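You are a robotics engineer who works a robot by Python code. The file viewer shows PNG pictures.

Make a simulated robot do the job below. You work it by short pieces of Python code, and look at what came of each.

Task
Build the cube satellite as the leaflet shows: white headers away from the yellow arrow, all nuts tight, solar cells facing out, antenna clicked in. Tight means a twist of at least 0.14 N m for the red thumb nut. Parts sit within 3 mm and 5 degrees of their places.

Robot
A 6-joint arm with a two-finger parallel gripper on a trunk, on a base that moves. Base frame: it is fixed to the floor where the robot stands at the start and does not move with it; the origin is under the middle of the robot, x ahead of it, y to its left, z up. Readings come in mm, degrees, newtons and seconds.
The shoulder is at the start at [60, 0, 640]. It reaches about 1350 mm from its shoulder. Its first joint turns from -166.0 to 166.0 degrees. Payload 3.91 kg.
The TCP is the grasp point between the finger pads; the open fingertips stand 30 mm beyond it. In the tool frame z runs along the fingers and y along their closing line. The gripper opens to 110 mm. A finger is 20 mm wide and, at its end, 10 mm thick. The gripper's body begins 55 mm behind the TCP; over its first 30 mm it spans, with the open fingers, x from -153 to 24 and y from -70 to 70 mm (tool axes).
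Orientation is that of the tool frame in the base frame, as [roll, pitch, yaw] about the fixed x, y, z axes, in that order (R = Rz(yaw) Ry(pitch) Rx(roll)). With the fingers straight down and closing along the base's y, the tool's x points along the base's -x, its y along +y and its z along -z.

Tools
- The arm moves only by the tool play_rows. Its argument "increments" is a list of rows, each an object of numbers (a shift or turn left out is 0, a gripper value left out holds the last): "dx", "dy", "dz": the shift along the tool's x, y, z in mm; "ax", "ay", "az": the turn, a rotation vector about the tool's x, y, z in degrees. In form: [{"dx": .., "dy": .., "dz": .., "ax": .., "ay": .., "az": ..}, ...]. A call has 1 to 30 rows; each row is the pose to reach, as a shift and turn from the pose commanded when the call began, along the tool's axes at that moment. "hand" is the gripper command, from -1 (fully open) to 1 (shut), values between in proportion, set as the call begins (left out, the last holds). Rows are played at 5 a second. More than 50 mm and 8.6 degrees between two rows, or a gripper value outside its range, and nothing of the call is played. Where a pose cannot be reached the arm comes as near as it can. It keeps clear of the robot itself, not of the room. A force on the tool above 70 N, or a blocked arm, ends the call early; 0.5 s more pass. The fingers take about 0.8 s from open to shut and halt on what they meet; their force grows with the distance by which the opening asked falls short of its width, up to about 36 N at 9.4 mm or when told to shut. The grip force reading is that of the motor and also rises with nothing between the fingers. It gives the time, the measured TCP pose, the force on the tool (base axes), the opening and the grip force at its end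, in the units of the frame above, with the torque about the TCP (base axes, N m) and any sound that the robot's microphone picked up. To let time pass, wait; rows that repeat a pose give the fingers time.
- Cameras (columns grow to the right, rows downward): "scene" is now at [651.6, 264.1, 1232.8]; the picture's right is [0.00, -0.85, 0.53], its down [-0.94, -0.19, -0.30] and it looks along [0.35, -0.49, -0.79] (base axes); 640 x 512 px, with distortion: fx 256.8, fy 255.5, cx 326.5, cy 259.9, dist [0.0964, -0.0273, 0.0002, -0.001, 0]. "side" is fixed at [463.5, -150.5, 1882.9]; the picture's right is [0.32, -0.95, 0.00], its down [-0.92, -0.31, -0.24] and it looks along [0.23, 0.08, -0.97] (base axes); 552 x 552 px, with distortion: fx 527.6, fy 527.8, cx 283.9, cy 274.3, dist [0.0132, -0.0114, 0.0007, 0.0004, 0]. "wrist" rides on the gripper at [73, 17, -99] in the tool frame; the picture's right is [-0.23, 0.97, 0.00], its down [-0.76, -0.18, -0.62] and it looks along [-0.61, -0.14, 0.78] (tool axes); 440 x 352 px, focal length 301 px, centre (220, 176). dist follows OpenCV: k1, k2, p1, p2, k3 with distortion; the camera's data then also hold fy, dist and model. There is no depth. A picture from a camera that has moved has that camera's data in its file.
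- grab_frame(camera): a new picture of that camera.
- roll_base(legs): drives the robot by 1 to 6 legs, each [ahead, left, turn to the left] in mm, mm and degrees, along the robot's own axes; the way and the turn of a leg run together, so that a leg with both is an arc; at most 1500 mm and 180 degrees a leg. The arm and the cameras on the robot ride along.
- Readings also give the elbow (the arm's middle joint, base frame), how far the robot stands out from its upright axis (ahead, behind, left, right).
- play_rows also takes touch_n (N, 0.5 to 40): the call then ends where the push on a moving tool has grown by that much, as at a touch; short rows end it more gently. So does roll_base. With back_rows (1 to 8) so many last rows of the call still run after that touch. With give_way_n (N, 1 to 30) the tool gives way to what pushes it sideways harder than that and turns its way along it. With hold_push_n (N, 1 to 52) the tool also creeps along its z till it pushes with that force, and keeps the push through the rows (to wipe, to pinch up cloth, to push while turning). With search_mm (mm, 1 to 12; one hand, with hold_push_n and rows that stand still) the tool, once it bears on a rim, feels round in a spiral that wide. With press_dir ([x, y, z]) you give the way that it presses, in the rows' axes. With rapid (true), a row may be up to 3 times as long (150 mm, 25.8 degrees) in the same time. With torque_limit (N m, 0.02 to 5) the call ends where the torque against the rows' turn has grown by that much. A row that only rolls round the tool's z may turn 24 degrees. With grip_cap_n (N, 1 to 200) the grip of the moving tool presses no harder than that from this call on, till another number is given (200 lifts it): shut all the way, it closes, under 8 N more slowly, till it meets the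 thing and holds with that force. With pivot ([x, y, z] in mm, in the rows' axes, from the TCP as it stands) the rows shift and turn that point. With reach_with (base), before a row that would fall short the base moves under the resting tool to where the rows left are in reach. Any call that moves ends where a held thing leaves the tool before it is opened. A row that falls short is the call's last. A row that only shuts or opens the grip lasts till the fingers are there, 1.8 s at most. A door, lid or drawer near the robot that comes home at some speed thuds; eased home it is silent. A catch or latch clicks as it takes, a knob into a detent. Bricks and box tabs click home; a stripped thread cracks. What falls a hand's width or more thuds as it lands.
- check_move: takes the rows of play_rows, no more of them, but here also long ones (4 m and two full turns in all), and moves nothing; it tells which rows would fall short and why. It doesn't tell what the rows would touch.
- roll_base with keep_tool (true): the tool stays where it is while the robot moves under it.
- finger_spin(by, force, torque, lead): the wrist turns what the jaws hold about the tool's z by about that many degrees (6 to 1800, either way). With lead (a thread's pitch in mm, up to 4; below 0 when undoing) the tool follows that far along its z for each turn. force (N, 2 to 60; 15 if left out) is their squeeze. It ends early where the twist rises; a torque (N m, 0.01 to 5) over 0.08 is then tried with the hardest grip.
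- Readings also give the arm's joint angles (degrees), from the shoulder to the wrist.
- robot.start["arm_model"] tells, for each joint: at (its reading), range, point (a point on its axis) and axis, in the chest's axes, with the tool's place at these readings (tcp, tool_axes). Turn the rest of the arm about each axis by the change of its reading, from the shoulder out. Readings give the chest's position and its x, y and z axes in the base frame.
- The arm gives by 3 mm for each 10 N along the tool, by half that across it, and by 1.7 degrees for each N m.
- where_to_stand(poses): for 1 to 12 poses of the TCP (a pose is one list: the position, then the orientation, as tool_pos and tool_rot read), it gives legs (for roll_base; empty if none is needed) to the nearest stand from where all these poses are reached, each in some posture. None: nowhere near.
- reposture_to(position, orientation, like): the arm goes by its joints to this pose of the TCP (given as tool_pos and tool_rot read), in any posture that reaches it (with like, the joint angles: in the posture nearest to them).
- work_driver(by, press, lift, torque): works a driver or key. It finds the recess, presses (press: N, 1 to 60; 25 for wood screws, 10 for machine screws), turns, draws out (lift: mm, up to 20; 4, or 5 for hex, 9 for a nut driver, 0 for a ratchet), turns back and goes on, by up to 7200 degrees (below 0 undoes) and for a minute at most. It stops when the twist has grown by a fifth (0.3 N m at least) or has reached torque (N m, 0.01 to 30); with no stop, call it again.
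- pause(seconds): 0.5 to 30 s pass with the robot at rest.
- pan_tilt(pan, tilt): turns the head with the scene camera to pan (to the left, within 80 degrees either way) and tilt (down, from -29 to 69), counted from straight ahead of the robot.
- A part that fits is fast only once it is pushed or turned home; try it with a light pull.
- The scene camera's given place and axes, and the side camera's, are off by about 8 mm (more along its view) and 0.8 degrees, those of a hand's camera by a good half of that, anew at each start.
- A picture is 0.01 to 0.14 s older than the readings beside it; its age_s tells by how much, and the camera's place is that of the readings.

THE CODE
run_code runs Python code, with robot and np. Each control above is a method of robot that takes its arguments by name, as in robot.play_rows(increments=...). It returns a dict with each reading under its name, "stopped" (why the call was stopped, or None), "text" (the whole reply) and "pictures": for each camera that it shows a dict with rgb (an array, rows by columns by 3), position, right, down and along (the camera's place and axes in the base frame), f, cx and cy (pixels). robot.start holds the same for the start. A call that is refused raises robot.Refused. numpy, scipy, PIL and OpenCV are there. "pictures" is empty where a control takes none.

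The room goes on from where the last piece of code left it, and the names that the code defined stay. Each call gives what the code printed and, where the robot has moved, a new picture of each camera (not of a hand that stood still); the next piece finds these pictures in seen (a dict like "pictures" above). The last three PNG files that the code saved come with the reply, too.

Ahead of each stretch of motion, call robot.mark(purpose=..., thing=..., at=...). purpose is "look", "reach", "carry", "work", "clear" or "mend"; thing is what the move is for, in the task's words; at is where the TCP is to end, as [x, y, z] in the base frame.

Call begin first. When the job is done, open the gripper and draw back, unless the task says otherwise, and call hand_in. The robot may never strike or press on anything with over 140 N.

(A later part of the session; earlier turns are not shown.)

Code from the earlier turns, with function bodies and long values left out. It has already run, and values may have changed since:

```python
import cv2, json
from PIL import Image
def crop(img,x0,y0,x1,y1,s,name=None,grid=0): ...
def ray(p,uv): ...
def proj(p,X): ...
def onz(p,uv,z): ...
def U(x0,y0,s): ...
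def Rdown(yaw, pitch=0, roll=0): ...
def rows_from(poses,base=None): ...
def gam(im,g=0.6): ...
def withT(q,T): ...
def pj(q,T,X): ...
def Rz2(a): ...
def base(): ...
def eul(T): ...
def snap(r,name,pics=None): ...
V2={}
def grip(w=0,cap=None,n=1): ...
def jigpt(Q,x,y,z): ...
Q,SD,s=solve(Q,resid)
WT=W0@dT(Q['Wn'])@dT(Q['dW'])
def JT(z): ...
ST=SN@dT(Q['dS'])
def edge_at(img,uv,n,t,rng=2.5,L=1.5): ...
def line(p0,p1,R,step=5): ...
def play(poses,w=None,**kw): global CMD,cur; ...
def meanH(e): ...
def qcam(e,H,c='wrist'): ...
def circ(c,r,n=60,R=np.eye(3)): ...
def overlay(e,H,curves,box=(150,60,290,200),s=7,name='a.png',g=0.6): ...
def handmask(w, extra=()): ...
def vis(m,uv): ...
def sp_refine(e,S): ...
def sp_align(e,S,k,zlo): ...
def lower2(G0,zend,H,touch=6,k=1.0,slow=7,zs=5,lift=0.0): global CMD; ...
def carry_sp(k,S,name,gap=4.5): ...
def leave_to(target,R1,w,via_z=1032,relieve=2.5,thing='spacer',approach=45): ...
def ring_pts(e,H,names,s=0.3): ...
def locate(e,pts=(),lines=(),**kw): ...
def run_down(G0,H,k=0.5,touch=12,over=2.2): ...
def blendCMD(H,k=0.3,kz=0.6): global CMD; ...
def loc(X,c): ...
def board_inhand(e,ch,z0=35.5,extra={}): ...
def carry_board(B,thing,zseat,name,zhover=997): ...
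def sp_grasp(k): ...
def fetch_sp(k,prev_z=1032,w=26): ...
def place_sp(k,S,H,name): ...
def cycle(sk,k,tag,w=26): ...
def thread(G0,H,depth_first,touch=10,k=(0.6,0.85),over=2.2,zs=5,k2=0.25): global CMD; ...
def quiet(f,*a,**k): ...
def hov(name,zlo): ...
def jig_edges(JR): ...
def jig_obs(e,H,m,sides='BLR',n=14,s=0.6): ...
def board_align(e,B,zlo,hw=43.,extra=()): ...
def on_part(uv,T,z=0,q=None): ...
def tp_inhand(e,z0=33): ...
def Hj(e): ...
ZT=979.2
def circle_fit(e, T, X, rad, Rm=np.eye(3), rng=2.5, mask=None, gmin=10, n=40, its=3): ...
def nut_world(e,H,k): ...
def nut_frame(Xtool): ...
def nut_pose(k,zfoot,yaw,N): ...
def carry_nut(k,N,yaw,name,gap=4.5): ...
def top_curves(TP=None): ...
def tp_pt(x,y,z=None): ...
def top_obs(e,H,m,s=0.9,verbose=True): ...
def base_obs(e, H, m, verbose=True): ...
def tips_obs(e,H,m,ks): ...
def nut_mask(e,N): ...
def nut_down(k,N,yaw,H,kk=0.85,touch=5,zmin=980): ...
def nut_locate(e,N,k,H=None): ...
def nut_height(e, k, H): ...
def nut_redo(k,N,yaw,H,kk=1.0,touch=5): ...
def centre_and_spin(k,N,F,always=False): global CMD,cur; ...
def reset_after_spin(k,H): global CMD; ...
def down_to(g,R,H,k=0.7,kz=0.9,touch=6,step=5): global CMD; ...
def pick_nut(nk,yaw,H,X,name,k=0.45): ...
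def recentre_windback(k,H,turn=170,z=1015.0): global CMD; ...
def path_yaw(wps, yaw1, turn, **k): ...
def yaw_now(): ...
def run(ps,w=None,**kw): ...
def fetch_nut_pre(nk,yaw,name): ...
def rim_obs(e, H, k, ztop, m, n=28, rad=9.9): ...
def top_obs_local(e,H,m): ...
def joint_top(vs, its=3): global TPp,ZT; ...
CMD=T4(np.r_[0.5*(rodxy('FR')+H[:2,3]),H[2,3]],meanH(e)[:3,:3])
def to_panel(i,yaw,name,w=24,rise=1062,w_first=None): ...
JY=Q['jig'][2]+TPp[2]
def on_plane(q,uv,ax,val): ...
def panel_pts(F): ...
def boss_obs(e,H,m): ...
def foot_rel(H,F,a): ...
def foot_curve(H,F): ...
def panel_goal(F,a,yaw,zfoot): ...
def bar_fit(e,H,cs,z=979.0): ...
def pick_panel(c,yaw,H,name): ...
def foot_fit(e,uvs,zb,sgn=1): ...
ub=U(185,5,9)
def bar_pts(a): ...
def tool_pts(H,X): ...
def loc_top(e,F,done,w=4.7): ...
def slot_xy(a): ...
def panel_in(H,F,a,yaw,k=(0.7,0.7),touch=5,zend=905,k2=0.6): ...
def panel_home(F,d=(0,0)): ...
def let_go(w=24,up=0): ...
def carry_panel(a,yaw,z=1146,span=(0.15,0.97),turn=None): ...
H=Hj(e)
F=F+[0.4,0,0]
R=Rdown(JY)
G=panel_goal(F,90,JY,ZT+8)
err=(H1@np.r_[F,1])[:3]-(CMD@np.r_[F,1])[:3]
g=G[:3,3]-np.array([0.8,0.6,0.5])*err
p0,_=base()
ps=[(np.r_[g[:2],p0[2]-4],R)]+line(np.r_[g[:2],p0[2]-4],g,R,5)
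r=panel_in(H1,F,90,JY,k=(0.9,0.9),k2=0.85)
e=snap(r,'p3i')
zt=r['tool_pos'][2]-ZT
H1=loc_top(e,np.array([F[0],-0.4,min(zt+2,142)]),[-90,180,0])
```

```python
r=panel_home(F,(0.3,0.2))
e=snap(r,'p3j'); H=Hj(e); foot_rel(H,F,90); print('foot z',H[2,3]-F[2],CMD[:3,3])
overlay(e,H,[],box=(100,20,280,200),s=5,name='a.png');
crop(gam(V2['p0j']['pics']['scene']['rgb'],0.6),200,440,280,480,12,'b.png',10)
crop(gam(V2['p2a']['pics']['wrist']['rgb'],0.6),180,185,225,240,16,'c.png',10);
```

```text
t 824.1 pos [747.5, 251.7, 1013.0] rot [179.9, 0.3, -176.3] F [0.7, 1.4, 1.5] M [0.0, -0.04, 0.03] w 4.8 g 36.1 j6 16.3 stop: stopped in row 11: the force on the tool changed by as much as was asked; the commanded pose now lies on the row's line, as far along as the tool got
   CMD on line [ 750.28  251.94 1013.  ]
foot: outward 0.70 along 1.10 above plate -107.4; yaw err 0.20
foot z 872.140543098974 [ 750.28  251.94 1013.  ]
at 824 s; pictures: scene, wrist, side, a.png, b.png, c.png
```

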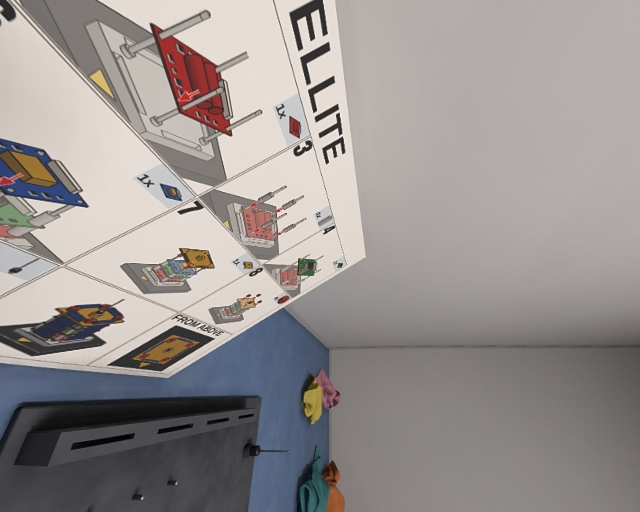

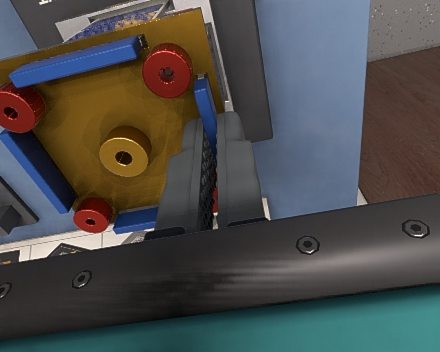

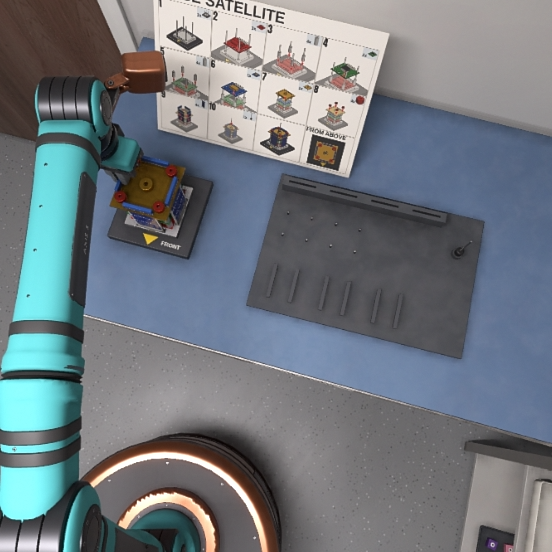

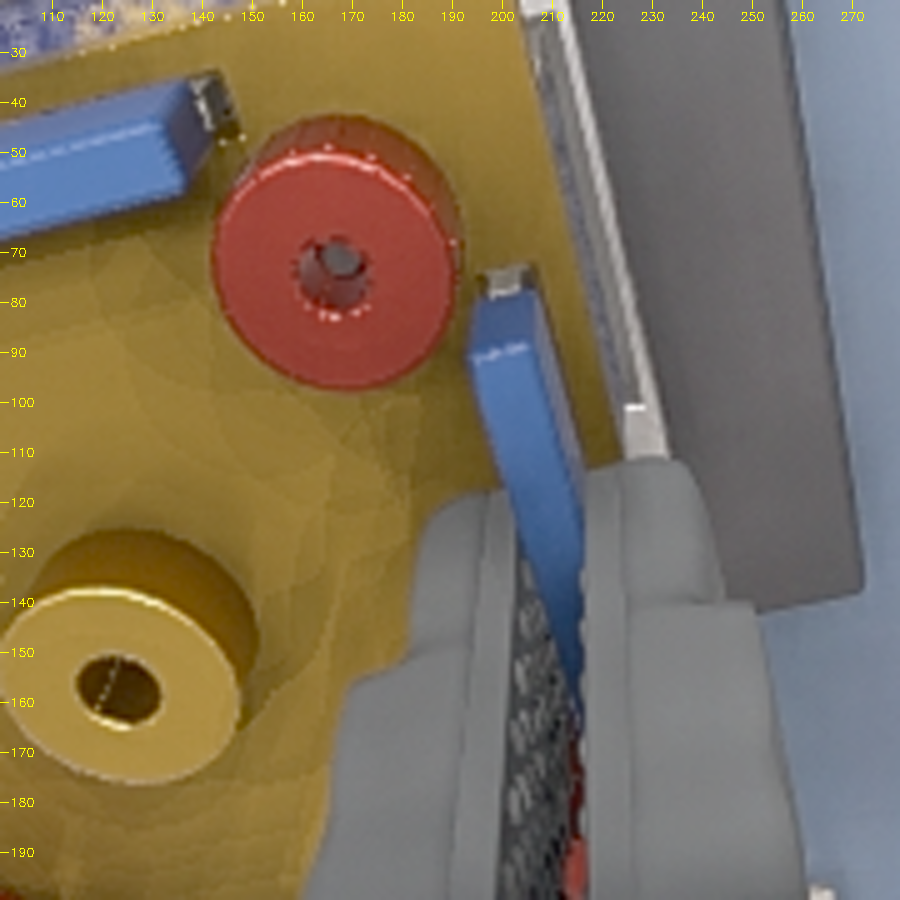

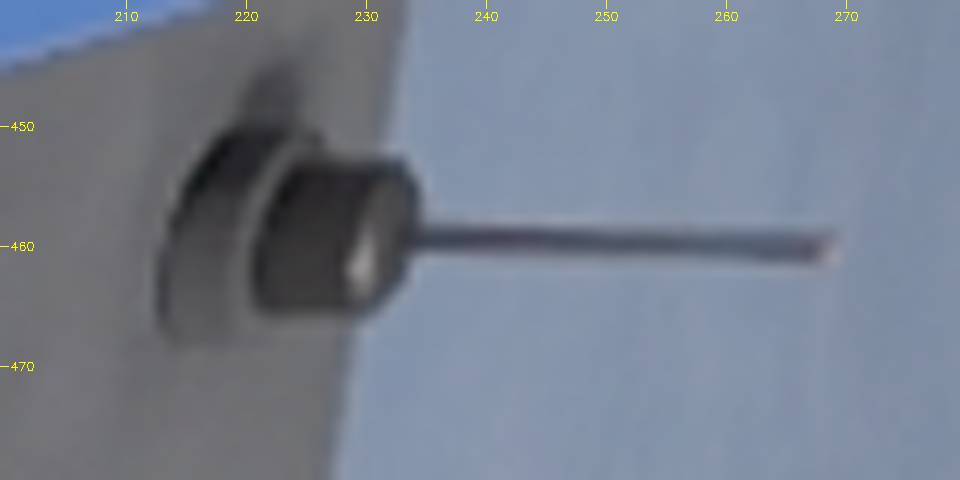

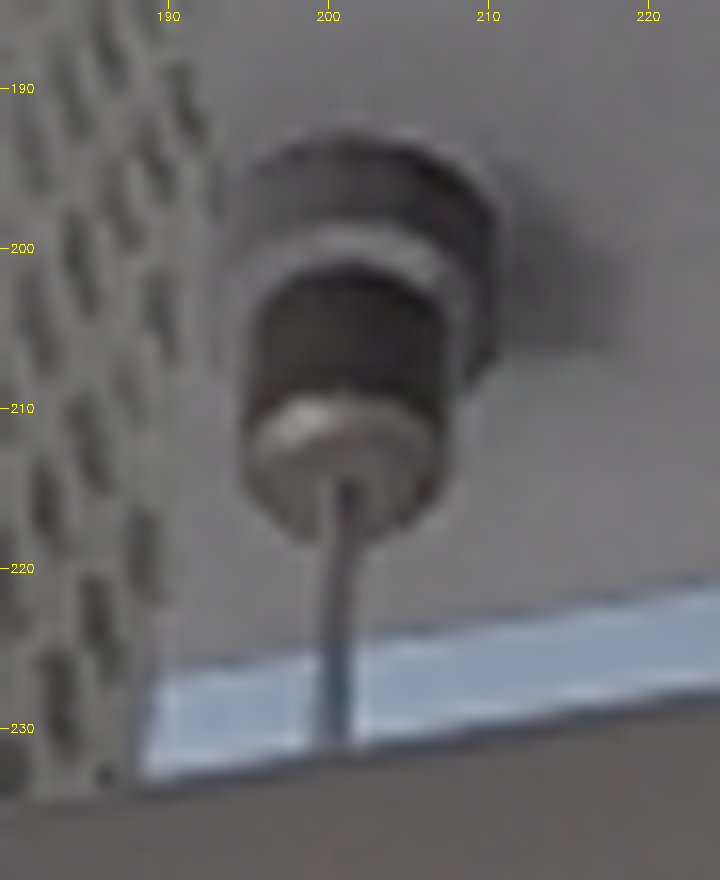

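```python
ea=V2['p2a']; qa=qcam(ea,meanH(ea)); u=U(180,185,16)
nb=onz(qa,u(348,130),858); print('holder near bottom',nb)
d=(nb-qa['position'])[:2]; d/=np.linalg.norm(d)
def at_range(uv,rng):
    v=ray(qa,uv); return qa['position']+v*rng/(v[:2]@d)
r0=(nb-qa['position'])[:2]@d
wl,wr=at_range(u(243,450),r0+10),at_range(u(450,450),r0+10); print('cyl dia',np.linalg.norm(wl-wr))
hl,hr=at_range(u(205,290),r0+10),at_range(u(497,290),r0+10); print('holder dia',np.linalg.norm(hl-hr))
Rh=np.linalg.norm(hl-hr)/2; Rc=np.linalg.norm(wl-wr)/2
print('holder top',at_range(u(350,220),r0)); print('cyl bottom',at_range(u(350,263),r0+Rh-Rc)); print('cyl top',at_range(u(345,392),r0+Rh-Rc)); print('centre',at_range(u(346,472),r0+Rh))
# head camera
def qscene(e):
    q=dict(e['pics']['scene']); return q
try:
    qs=withT(V2['p0j']['pics']['scene'],meanH(V2['p0j'])@ST)
except Exception as ex: print(ex); qs=qscene(V2['p0j'])
print(qs['position'],V2['p0j']['pics']['scene']['position'])
qs=qscene(V2['p0j']); us=U(200,440,12)
for nm,p in (('top',(385,238)),('tip',(828,247))):
    v=ray(qs,us(*p)); t=(-394-qs['position'][1])/v[1]; print(nm,qs['position']+t*v)
names=[k for k in V2]; print(names[:40])
crop(gam(V2['p0h']['pics']['side']['rgb'],0.9),210,105,300,165,11,'a.png',10);
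```

```text
holder near bottom [ 860.26 -381.16  858.  ]
cyl dia 14.88542664889946
holder dia 21.79325892340812
holder top [ 860.76 -381.27  867.81]
cyl bottom [ 860.17 -384.68  868.69]
cyl top [ 860.31 -384.71  882.  ]
centre [ 859.05 -392.06  882.59]
[ 898.5   168.52 1064.46] [ 911.5   90.3 1129. ]
top [ 865.19 -394.    883.26]
tip [ 864.89 -394.    943.8 ]
['C', 'D', 'E', 'F', 'G', 'G2', 's4a', 's4g', 'BR1h', 'BR1s', 's0g', 'BL1h', 'BL1s', 's5g', 'FL1h', 'FL1s', 's1g', 'FR1h', 'FR1s', 'grg', 'grh', 'grs', 's6g', 'BL2h', 'BL2s', 's2g', 'BR2h', 'BR2s', 's7g', 'FL2h', 'FL2s', 's3g', 'FR2h', 'FR2s', 'blg', 'blh', 'bls', 'tpa', 'tpg', 'tph']
at 824 s; pictures: a.png
```

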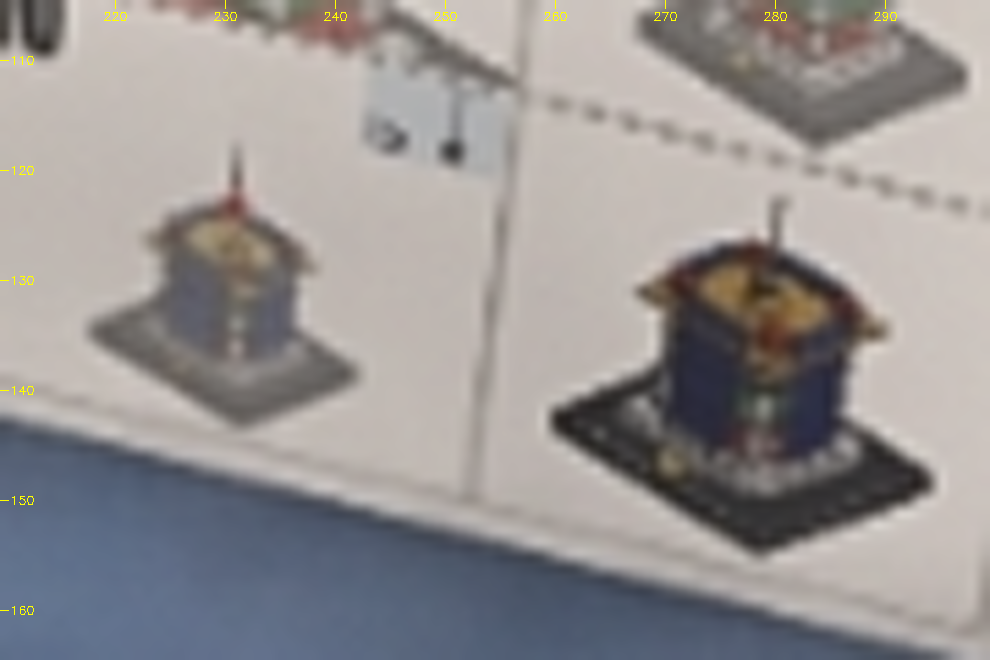

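```python
r=let_go(up=1.0); snap(r,'p3r')
ANT=np.array([859.1,-392.1])
robot.mark(purpose='reach',thing='antenna',at=[*ANT.tolist(),902.])
p0,_=base()
ps=path_yaw([np.r_[p0[:2],1064],np.r_[p0[:2]*0.6+ANT*0.4,1062],np.r_[ANT,1025],np.r_[ANT,928]],4,4-yaw_now(),blend=30,rot_span=(0.12,0.85))
c_=robot.check_move(increments=rows_from(ps+[(np.r_[ANT,900.],Rdown(4))],base())); print(len(ps),c_['text'],[p.round(0).tolist() for p,_ in ps])
assert 'every row is in reach' in c_['text']
r=run(ps,w=34); e=snap(r,'ana'); H=meanH(e); print(H[:3,3],eul(H))
overlay(e,H,[circ(np.r_[ANT,882],7.5),circ(np.r_[ANT,868],11),circ(np.r_[ANT,858],11)],box=(160,50,280,220),s=6,name='a.png');
```

```text
t 824.7 pos [747.6, 251.6, 1013.3] rot [179.9, 0.2, -176.3] F [0.5, 0.0, -0.5] M [0.01, 0.04, -0.01] w 23.8 g 0.0 j6 16.3 stop: None
   reading-cmd [-2.68 -0.34 -0.7 ]
21 every row is in reach [[750.0, 252.0, 1030.0], [752.0, 241.0, 1059.0], [759.0, 202.0, 1064.0], [766.0, 162.0, 1063.0], [772.0, 122.0, 1063.0], [779.0, 82.0, 1063.0], [786.0, 42.0, 1062.0], [793.0, 1.0, 1062.0], [799.0, -39.0, 1059.0], [806.0, -78.0, 1055.0], [813.0, -118.0, 1051.0], [820.0, -158.0, 1047.0], [826.0, -198.0, 1044.0], [833.0, -238.0, 1040.0], [840.0, -278.0, 1036.0], [847.0, -318.0, 1032.0], [853.0, -358.0, 1028.0], [859.0, -390.0, 1009.0], [859.0, -392.0, 969.0], [859.0, -392.0, 942.0], [859.0, -392.0, 928.0]]
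t 830.2 pos [859.2, -392.5, 926.5] rot [180.0, 0.0, -175.7] F [-0.2, 0.5, 0.8] M [-0.01, 0.0, 0.0] w 33.9 g 0.0 j6 -30.4 stop: None
   reading-cmd [ 0.1 -0.4 -1.5]
[ 859.6  -392.65  927.1 ] [-180.     -0.01 -175.7 ]
at 830 s; pictures: scene, wrist, side, a.png
```

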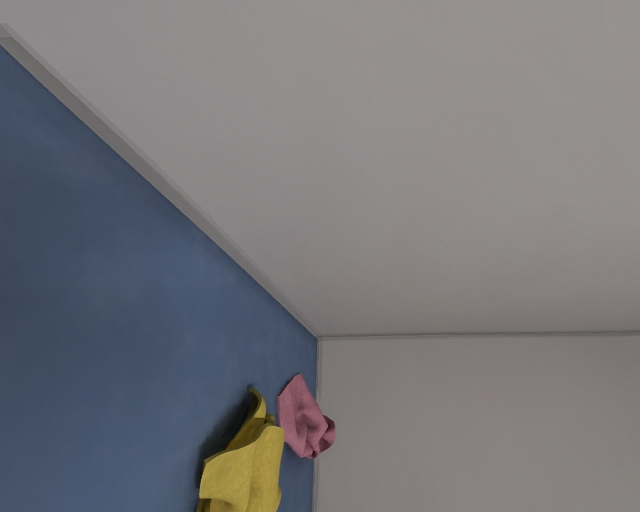

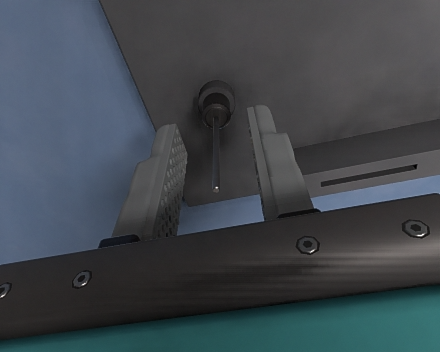

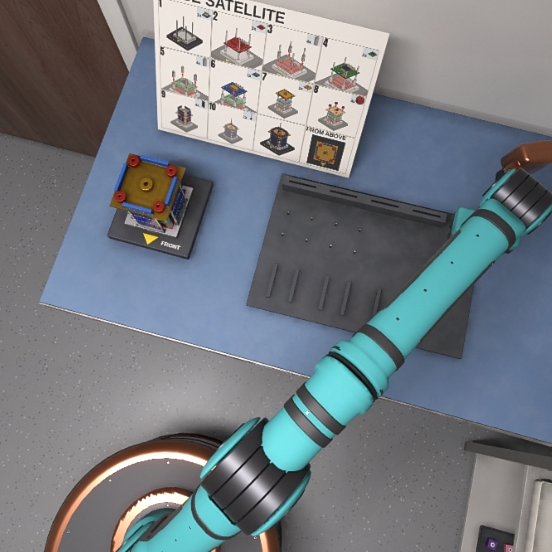

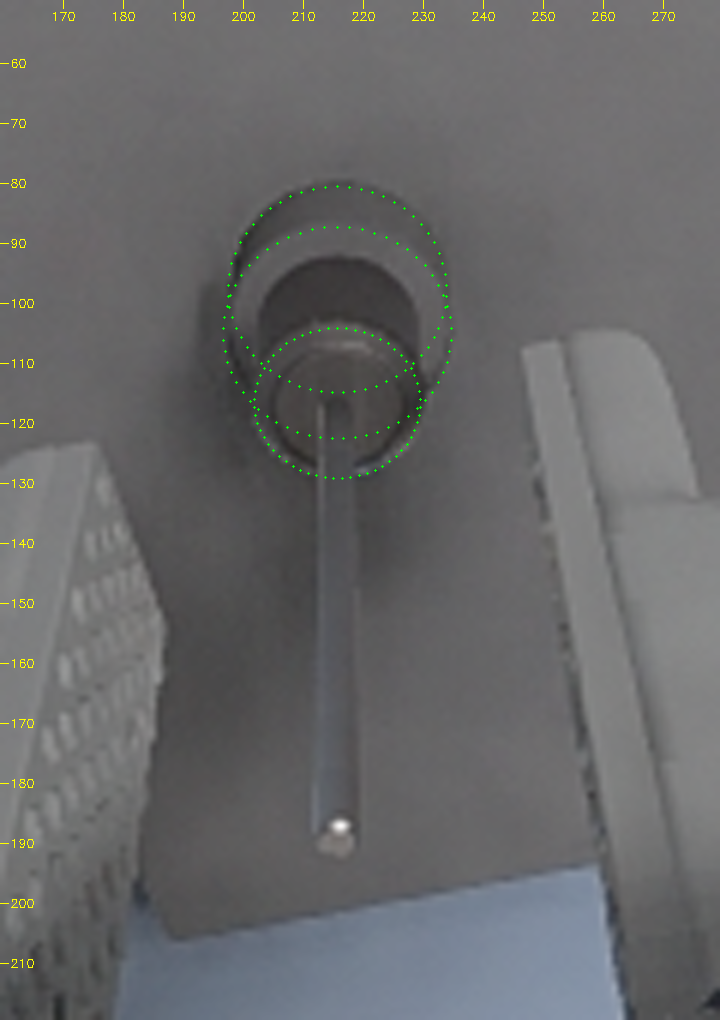

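```python
q=qcam(e,H); u=U(160,50,6); v=ray(q,u(336,838)); t=(ANT[0]-0.2-q['position'][0])/v[0]; tip=q['position']+t*v; print('tip',tip)
assert tip[2]<950
r=down_to(np.array([858.9,-392.0,902.]),Rdown(4),H,touch=6)
if not r['stopped']:
    r=grip(0,cap=200); e=snap(r,'ang'); Hg=meanH(e); print(Hg[:3,3],eul(Hg))
    overlay(e,Hg,[circ(np.r_[858.9,-392,882],7.5),circ(np.r_[858.9,-392,868],11),circ(np.r_[858.9,-392,858],11)],box=(160,70,280,240),s=6,name='a.png',g=0.5);
```

```text
tip [ 858.9  -392.22  941.74]
t 831.9 pos [859.0, -393.1, 902.5] rot [180.0, 0.0, -175.7] F [-0.1, -0.2, -0.6] M [0.0, -0.03, -0.02] w 33.9 g 0.1 j6 -30.4 stop: None
   reading-cmd [ 0.1 -1.1  0.5]
t 832.4 pos [858.9, -392.9, 902.1] rot [180.0, 0.0, -175.7] F [0.1, -0.1, 0.9] M [0.02, 0.01, 0.01] w 14.5 g 35.7 j6 -30.4 stop: None
    ['mean force: [-0.17, 0.0, 0.29]']
   reading-cmd [ 0.  -0.9  0.1]
[ 858.53 -392.07  902.11] [-179.99   -0.01 -175.69]
at 832 s; pictures: scene, wrist, side, a.png
```

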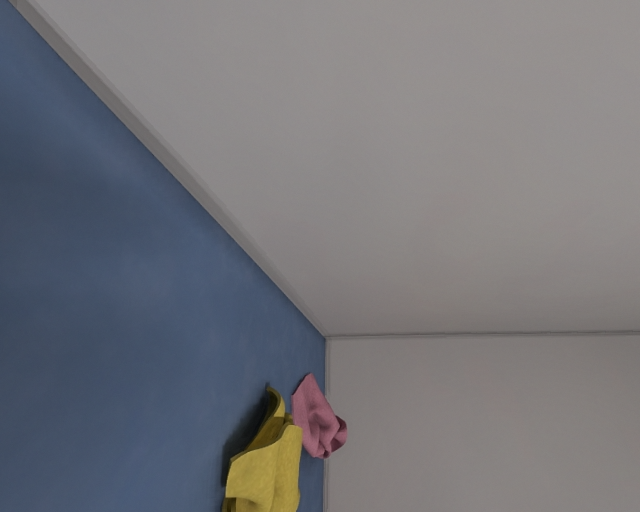

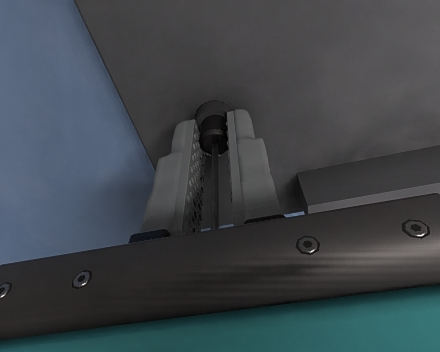

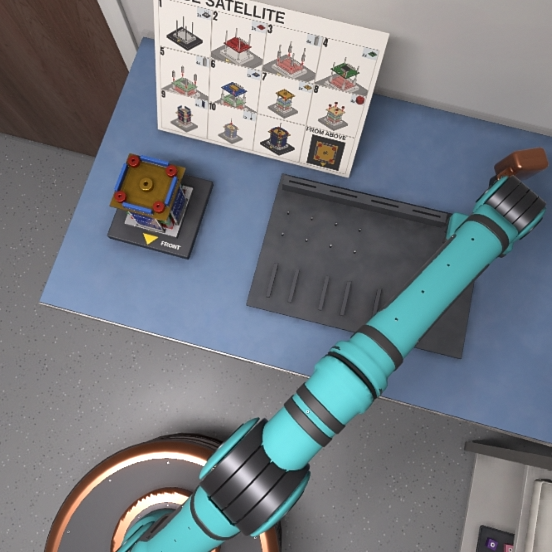

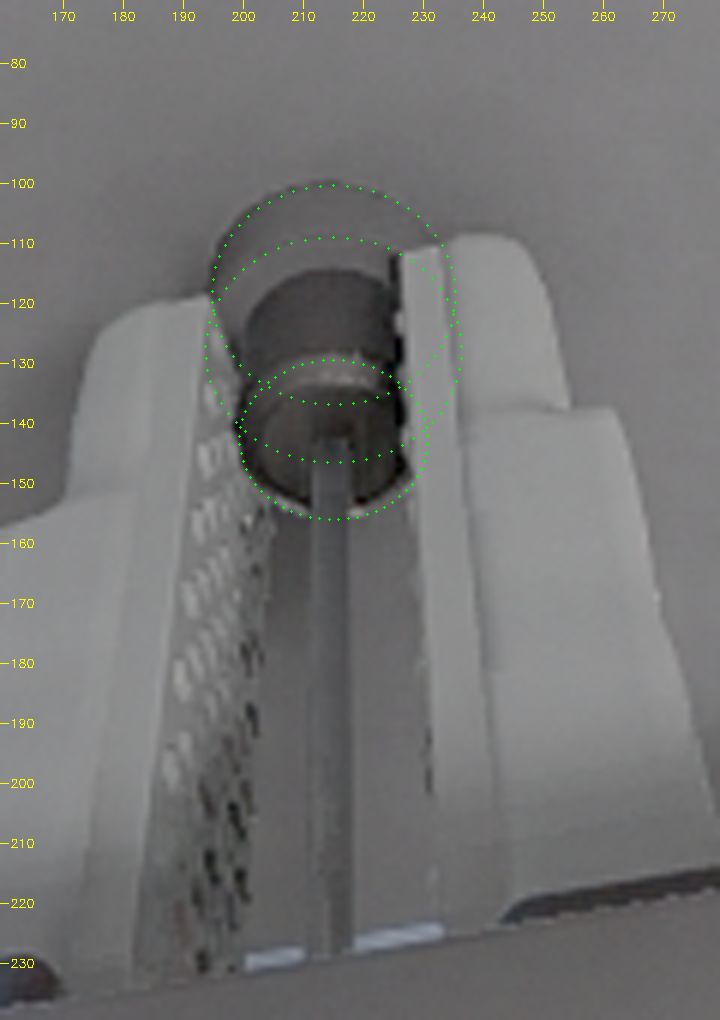

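```python
BOSS=tp_pt(0,0)[:2]; print(BOSS)
robot.mark(purpose='carry',thing='antenna',at=[*BOSS.tolist(),1026.])
p0,_=base()
ps=path_yaw([np.r_[p0[:2],985],np.r_[p0[:2]*0.35+BOSS*0.65,1068],np.r_[BOSS,1068],np.r_[BOSS,1046]],4,0,blend=35,step=36)
print(len(ps),[p.round(0).tolist() for p,_ in ps])
c_=robot.check_move(increments=rows_from(ps,base())); assert 'every row is in reach' in c_['text']
r=run(ps); e=snap(r,'anh'); H=Hj(e); print(H[:3,3],eul(H))
overlay(e,H,top_curves()+[circ(tp_pt(0,0,ZT+12),4.2),circ(tp_pt(0,0,ZT+12),12)],box=(110,0,330,190),s=5,name='a.png')
crop(gam(e['pics']['wrist']['rgb'],0.55),180,70,250,170,10,'b.png',10);
```

```text
[749.79 203.26]
22 [[859.0, -392.0, 916.0], [859.0, -392.0, 944.0], [858.0, -385.0, 977.0], [852.0, -356.0, 993.0], [846.0, -322.0, 1000.0], [840.0, -289.0, 1007.0], [834.0, -256.0, 1014.0], [828.0, -222.0, 1021.0], [822.0, -189.0, 1029.0], [816.0, -156.0, 1036.0], [810.0, -123.0, 1043.0], [803.0, -89.0, 1050.0], [797.0, -56.0, 1057.0], [791.0, -23.0, 1064.0], [785.0, 11.0, 1067.0], [779.0, 45.0, 1068.0], [773.0, 79.0, 1068.0], [766.0, 113.0, 1068.0], [760.0, 147.0, 1068.0], [754.0, 181.0, 1067.0], [750.0, 201.0, 1057.0], [750.0, 203.0, 1046.0]]
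t 838.2 pos [746.8, 202.8, 1047.8] rot [-179.9, 0.0, -175.7] F [0.7, 0.8, -0.1] M [0.02, -0.03, -0.01] w 14.5 g 35.6 j6 12.2 stop: None
   reading-cmd [-2.99 -0.46  1.8 ]
[ 745.98  202.58 1047.92] [-179.91   -0.   -175.68]
at 838 s; pictures: scene, wrist, side, a.png, b.png
```

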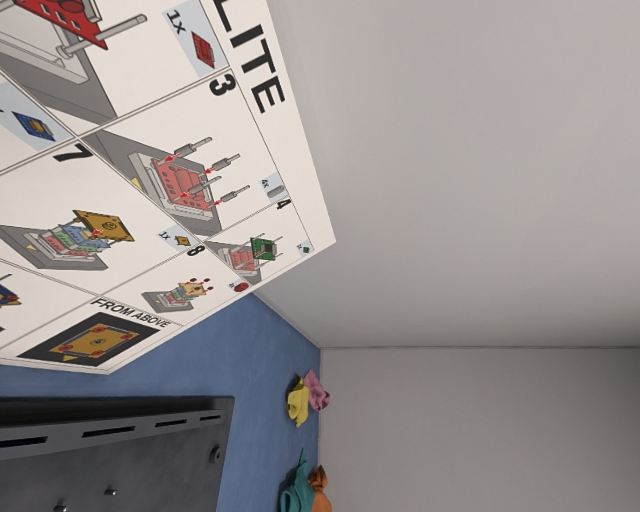

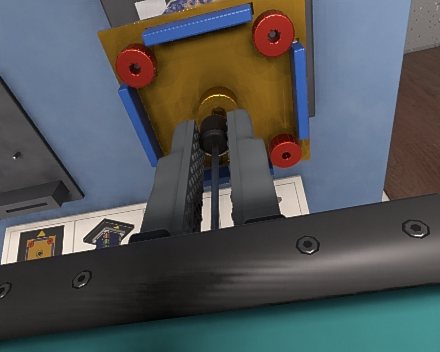

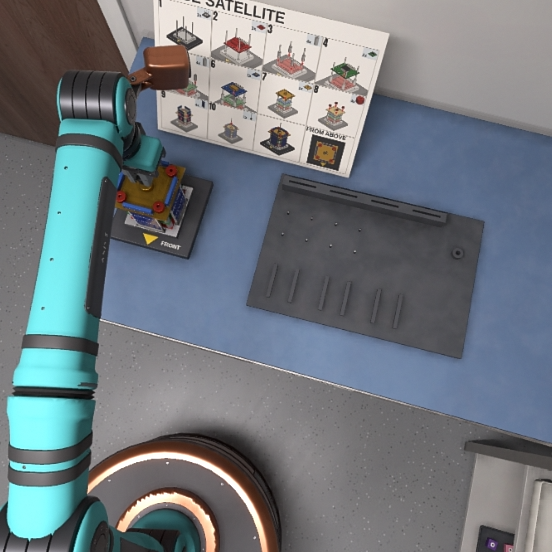

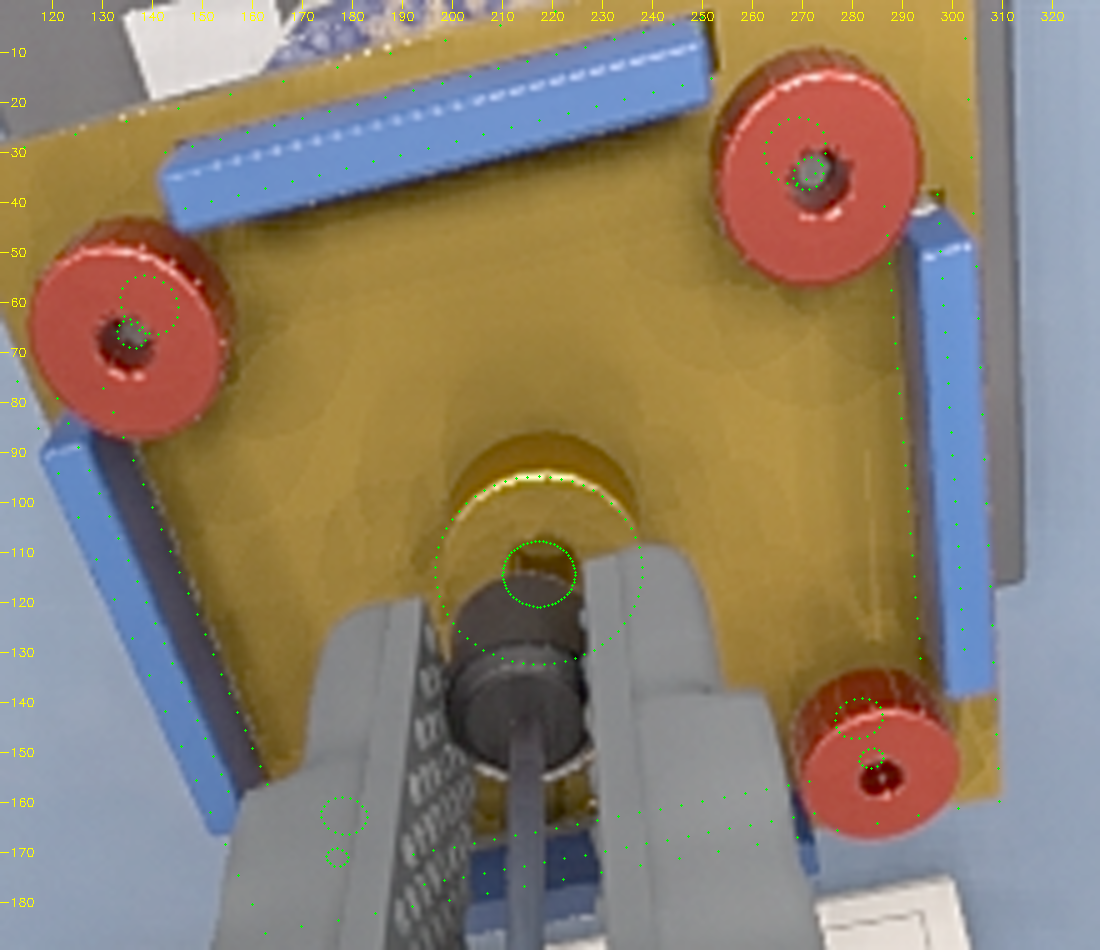

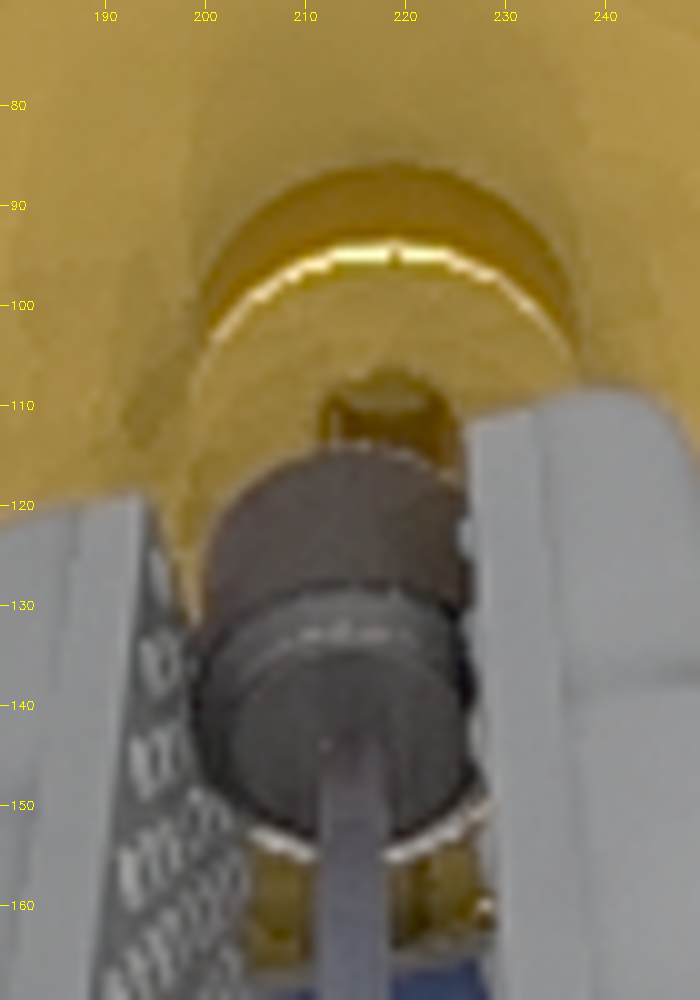

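```python
def arc_obs(e,H,c,rad,m,angs,s=0.7,rng=2.0,gmin=14,nm=''):
    q=e['pics']['wrist'];T=H@WT;out=[]
    for a in angs:
        d=np.r_[Rz2(a)@np.array([1.,0]),0]; X=c+rad*d; uv=pj(q,T,X)
        if m is not None and not vis(m,uv): continue
        t=pj(q,T,X+0.1*np.r_[-d[1],d[0],0])-uv; t/=np.linalg.norm(t); nn=np.array([t[1],-t[0]])
        if nn@(pj(q,T,X+0.1*d)-uv)<0: nn=-nn
        o=edge_at(q['rgb'],uv,nn,t,rng,0.8)
        if o is not None and o[1]>gmin: out.append(dict(X=X,uv=uv+nn*o[0],n=nn,off=o[0],s=s))
    print('  ',nm,np.round([x['off'] for x in out],1)); return out
def loc_ant(e):
    H=Hj(e); col=np.array([[7.6*np.cos(a),7.6*np.sin(a),z] for a in np.arange(0,6.28,0.4) for z in(20,34.5)])
    m=handmask(14.5,[col,np.array([[sx*2,sy*2,z] for sx in(-1,1) for sy in(-1,1) for z in(20,-42)])])
    mb=handmask(14.5,[col]+[tool_pts(H,bar_pts(a)) for a in(0,90,180,270)])
    L=top_obs(e,H,mb)
    L+=arc_obs(e,H,tp_pt(0,0),12,m,range(130,250,12),nm='boss foot')
    C=(H@WT)[:3,3]
    for sx,sy in((-1,-1),(-1,1),(1,1),(1,-1)):
        c=jigpt(Q,36*sx,36*sy,993.6); az=np.degrees(np.arctan2(*(c[:2]-C[:2])[[1,0]]))
        L+=arc_obs(e,H,c,9.9,m,az+np.arange(-80,81,20),s=1.0,nm='nut%d%d'%(sx,sy))
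    return locate(e,lines=L)
H1=loc_ant(e)
# collar in the hand
qt=qcam(e,np.eye(4))
def tcirc(x,y,z,r): return np.array([[x+r*np.cos(a),y+r*np.sin(a),z] for a in np.linspace(0,6.283,50)])
im=crop(gam(e['pics']['wrist']['rgb'],0.55),180,70,250,170,10,None,10)
for C_,col in ((tcirc(0,0,34.1,7.5),(0,255,0)),(tcirc(0,0,20.1,7.5),(0,255,0)),(tcirc(0,0,44,3.9),(255,0,0))):
    for a in (proj(qt,C_)-[180,70]+0.5)*10: cv2.circle(im,(int(a[0]),int(a[1])),1,col,-1)
q=qcam(e,H1)
for C_ in (circ(tp_pt(0,0,ZT+12),4.2),circ(tp_pt(0,0,ZT+12),12),circ(tp_pt(0,0),12)):
    for a in (proj(q,C_)-[180,70]+0.5)*10: cv2.circle(im,(int(a[0]),int(a[1])),1,(0,255,255),-1)
Image.fromarray(im).save('a.png')
print('TCP-boss',H1[:2,3]-BOSS)
```

```text
top 0 edge [-0.]
  top 90 edge [0.4 1.5]
  top 270 edge [-1.7 -1.6]
   boss foot [ 0.9  0.9  0.9  0.9  0.2  0.1 -0.2 -0.4 -0.6 -0.5]
   nut-1-1 [-0.3  1.6 -1.  -0.3  0.1 -0.5  0.5]
   nut-11 [-1.8 -1.9 -1.3 -1.  -0.8  0.5  1.4  1.3]
   nut11 [-0.2  0.2  0.3  0.6]
   nut1-1 []
locate: corr [-0.01 -0.28 -0.11 -0.    0.01  0.02] sd [0.2  0.16 0.38 0.08 0.08 0.08] maxres 2.6
  H [ 746.31  202.06 1047.89] [-179.91   -0.01 -175.7 ] H-cmd [-3.48 -1.2   1.89]
TCP-boss [-3.48 -1.2 ]
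at 838 s; pictures: a.png
```

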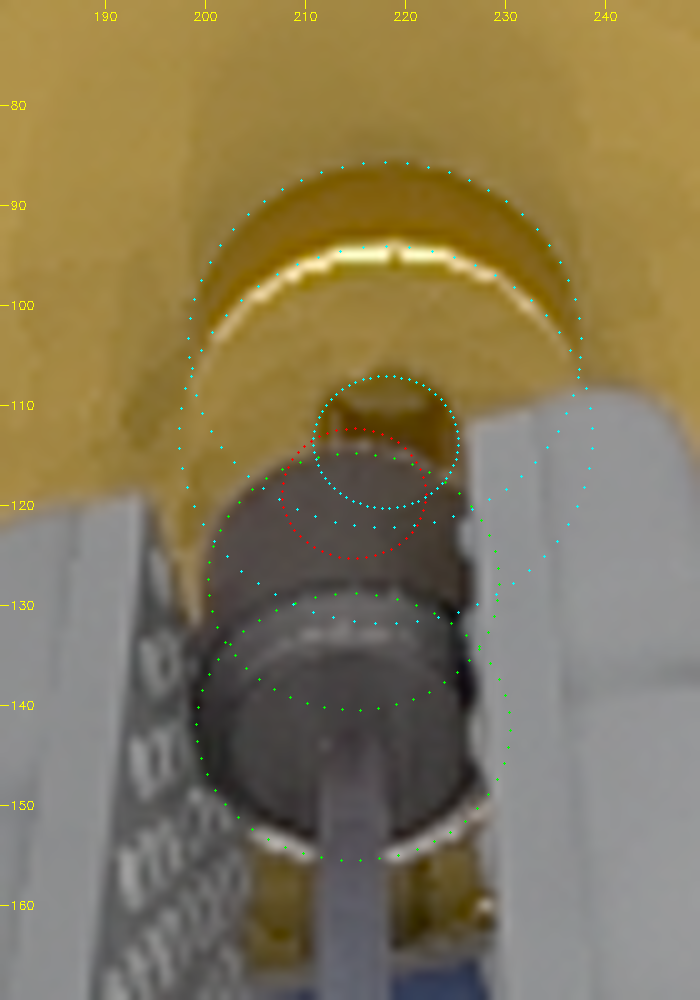

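```python
R=Rdown(4); err=H1[:3,3]-CMD[:3,3]
g=np.r_[BOSS+[0,0.1],1038.5]-np.array([0.82,0.85,0.6])*err; p0,_=base()
ps=[(np.r_[g[:2],p0[2]-2],R)]+line(np.r_[g[:2],p0[2]-2],g,R,3.5)
r=play(ps,touch_n=4); e=snap(r,'anh2'); H1=loc_ant(e); print('TCP-boss',H1[:2,3]-BOSS)
overlay(e,H1,[circ(tp_pt(0,0,ZT+12),4.2),circ(tp_pt(0,0,ZT+12),12),circ(tp_pt(0,0),12)],box=(180,70,250,170),s=10,name='a.png');
```

```text
t 839.3 pos [749.5, 205.3, 1039.9] rot [-179.9, 0.0, -175.7] F [-0.9, -0.3, -0.1] M [0.0, 0.02, 0.02] w 14.5 g 36.4 j6 12.3 stop: None
   reading-cmd [-3.14  0.92  2.53]
  top 0 edge [0.9]
  top 90 edge [1.5]
  top 270 edge [-2.]
   boss foot [ 1.8  1.7  1.2  1.2  0.5  0.2 -0.4 -0.8 -1.  -1. ]
   nut-1-1 [-0.5  0.6  1.1 -1.6 -0.8 -0.5 -1.6 -1.3]
   nut-11 [ 1.3 -1.2 -0.3  1.9  0.9  1.5]
   nut11 [0.3 0.8 1.7 1.6]
   nut1-1 []
locate: corr [-0.13 -0.44  0.24  0.02  0.01  0.02] sd [0.21 0.17 0.39 0.08 0.08 0.08] maxres 2.8
  H [ 749.33  204.11 1039.61] [-179.87   -0.05 -175.7 ] H-cmd [-3.31 -0.27  2.24]
TCP-boss [-0.46  0.85]
at 839 s; pictures: scene, wrist, side, a.png
```

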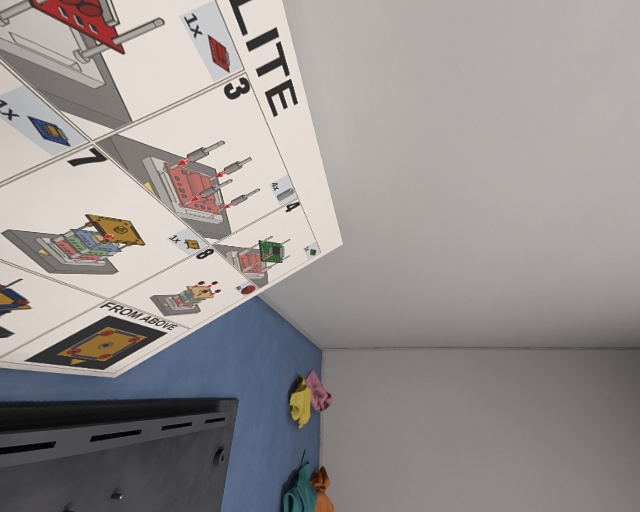

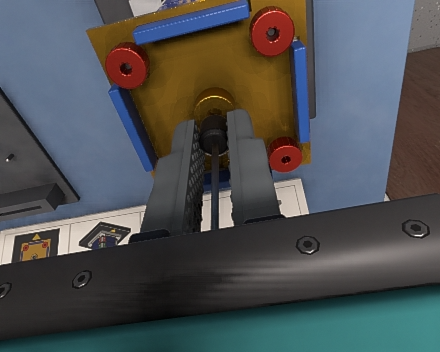

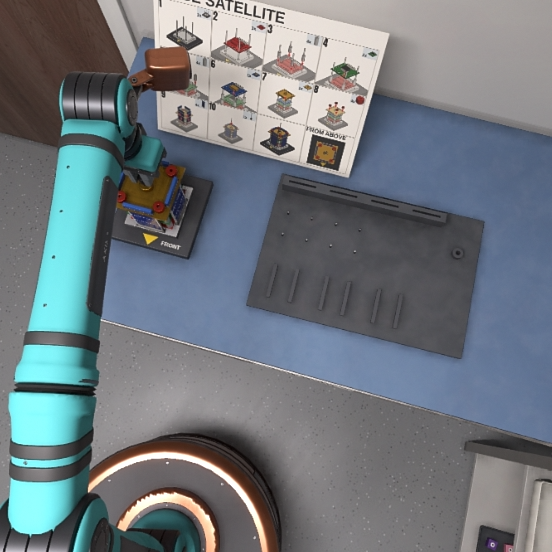

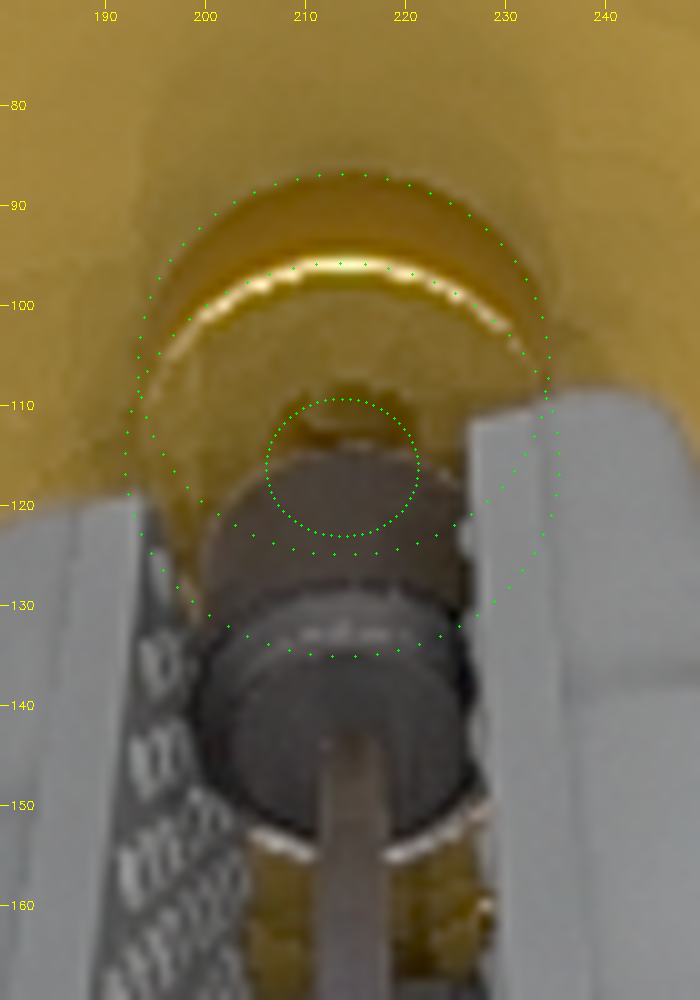

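```python
p0,_=base(); xy=p0[:2]+[0.25,-0.6]
ps=[(np.r_[xy,p0[2]-1],R)]+line(np.r_[xy,p0[2]-1],np.r_[xy,1021.5],R,2)
r=play(ps,touch_n=5); print(r['text'][-400:]); e=snap(r,'ani'); H1=loc_ant(e); print('TCP-boss',H1[:2,3]-BOSS,'collar above boss',H1[2,3]-34.1-991.5)
overlay(e,H1,[circ(tp_pt(0,0,ZT+12),12),circ(tp_pt(0,0),12)],box=(180,70,250,170),s=10,name='a.png');
```

```text
t 841.1 pos [749.7, 202.2, 1032.5] rot [180.0, -0.1, -175.7] F [-0.7, 0.9, -1.3] M [0.02, 0.06, 0.0] w 14.5 g 36.1 j6 12.2 stop: stopped in row 7: the force on the tool changed by as much as was asked; the commanded pose now lies on the row's line, as far along as the tool got
   CMD on line [ 752.89  203.78 1032.5 ]
ool's z of: [160.0, -180.0]
robot x, y, heading: [0.4, -1.5, -0.1]
stands out: [916.0, 305.0, 305.0, 305.0]
chest position: [61.6, 0.4, 638.7]
chest axes: [[1.0, 0.0, -0.0039], [0.0, 1.0, -0.0009], [0.0039, 0.0009, 1.0]]
head pan, tilt: [-78.9, -27.9]
stopped in row 7: the force on the tool changed by as much as was asked; the commanded pose now lies on the row's line, as far along as the tool got
  top 0 edge [0.1]
  top 90 edge [-0.  1.]
  top 270 edge [-1.2 -1. ]
   boss foot [1.2 1.7 1.5 1.5 1.4 1.2 0.8 0.8 0.5]
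   nut-1-1 [ 1.5  0.6  1.4 -1.3 -1.  -1.3 -1.5 -1.1]
   nut-11 [ 0.3 -1.6 -1.3 -1.9 -0.2  0.6  1. ]
   nut11 [-0.9 -0.6 -0.3  0.2]
   nut1-1 []
locate: corr [-0.44  0.05 -0.11  0.01 -0.   -0.01] sd [0.18 0.15 0.33 0.08 0.08 0.07] maxres 1.9
  H [ 749.8   203.1  1033.25] [-179.98   -0.05 -175.68] H-cmd [-3.09 -0.68  0.75]
TCP-boss [ 0.01 -0.16] collar above boss 7.645957326222856
at 841 s; pictures: scene, wrist, side, a.png
```

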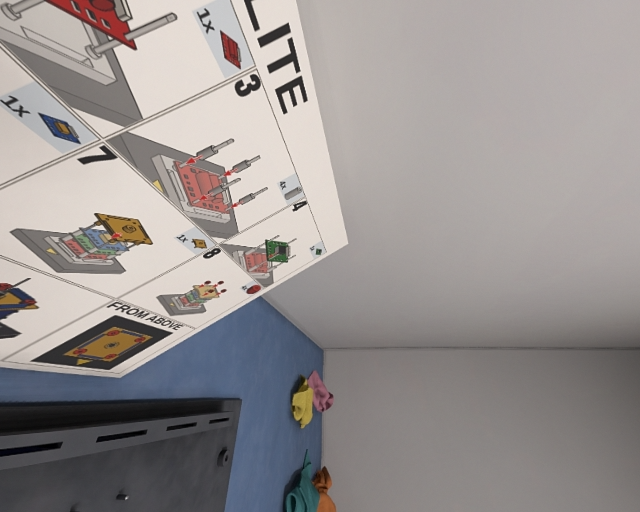

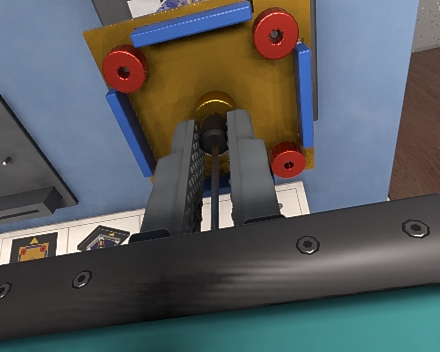

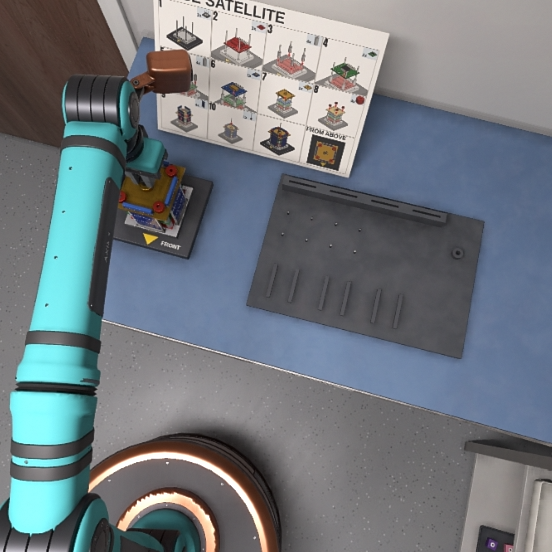

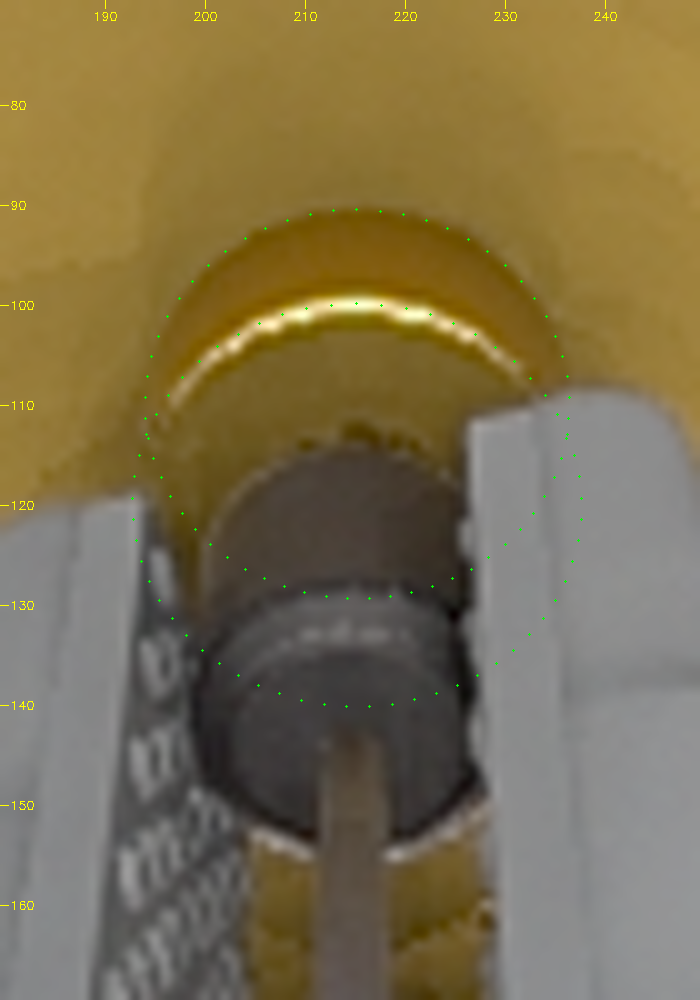

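```python
robot.mark(purpose='work',thing='antenna',at=[*BOSS.tolist(),1025.6])
p0,_=base(); xy=p0[:2]+[0,0.1]
ps=line(np.r_[xy,p0[2]],np.r_[xy,1016.5],R,1.6)
r=play(ps,touch_n=25); print(r['text'][-300:]); print({k:v for k,v in r.items() if 'sound' in k or 'heard' in k}); e=snap(r,'anp'); H1=loc_ant(e); print('TCP-boss',H1[:2,3]-BOSS,'collar above boss',H1[2,3]-34.1-991.5)
overlay(e,H1,[circ(tp_pt(0,0,ZT+12),12),circ(tp_pt(0,0),12),circ(tp_pt(0,0,ZT+12),7.5)],box=(180,70,250,170),s=10,name='a.png');
```

```text
t 843.3 pos [749.9, 203.9, 1026.6] rot [180.0, 0.1, -175.7] F [-1.0, 1.8, 19.1] M [0.03, 0.05, 0.0] w 14.5 g 36.4 j6 12.2 stop: None
    ['heard: snap']
   reading-cmd [-2.99  0.02 10.1 ]
10.2]
joints allow a turn about the tool's z of: [160.0, -180.0]
robot x, y, heading: [0.4, -1.5, -0.1]
stands out: [915.0, 305.0, 305.0, 305.0]
chest position: [61.0, 0.8, 639.1]
chest axes: [[1.0, 0.0, -0.0026], [0.0, 1.0, -0.0007], [0.0026, 0.0007, 1.0]]
head pan, tilt: [-78.9, -27.9]
heard: snap
{'heard': 'snap'}
  top 0 edge [1.2]
  top 90 edge [0.2 1. ]
  top 270 edge [-1.4 -1.2]
   boss foot [1.2 1.6 1.4 1.2 1.2 1.  0.6 0.5 0.5]
   nut-1-1 [ 1.1  0.6  1.5 -1.3 -0.9 -0.8 -1.3 -0.7]
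   nut-11 [ 0.8 -1.4 -1.7 -0.   0.7  1. ]
   nut11 [ 1.2 -0.5 -0.2 -0. ]
   nut1-1 []
locate: corr [-0.33  0.04  0.02  0.02  0.   -0.01] sd [0.18 0.14 0.33 0.08 0.08 0.08] maxres 2.1
  H [ 749.52  203.38 1025.93] [ 179.97    0.06 -175.68] H-cmd [-3.37 -0.5   9.43]
TCP-boss [-0.27  0.12] collar above boss 0.3269096087168464
at 843 s; pictures: scene, wrist, side, a.png
```

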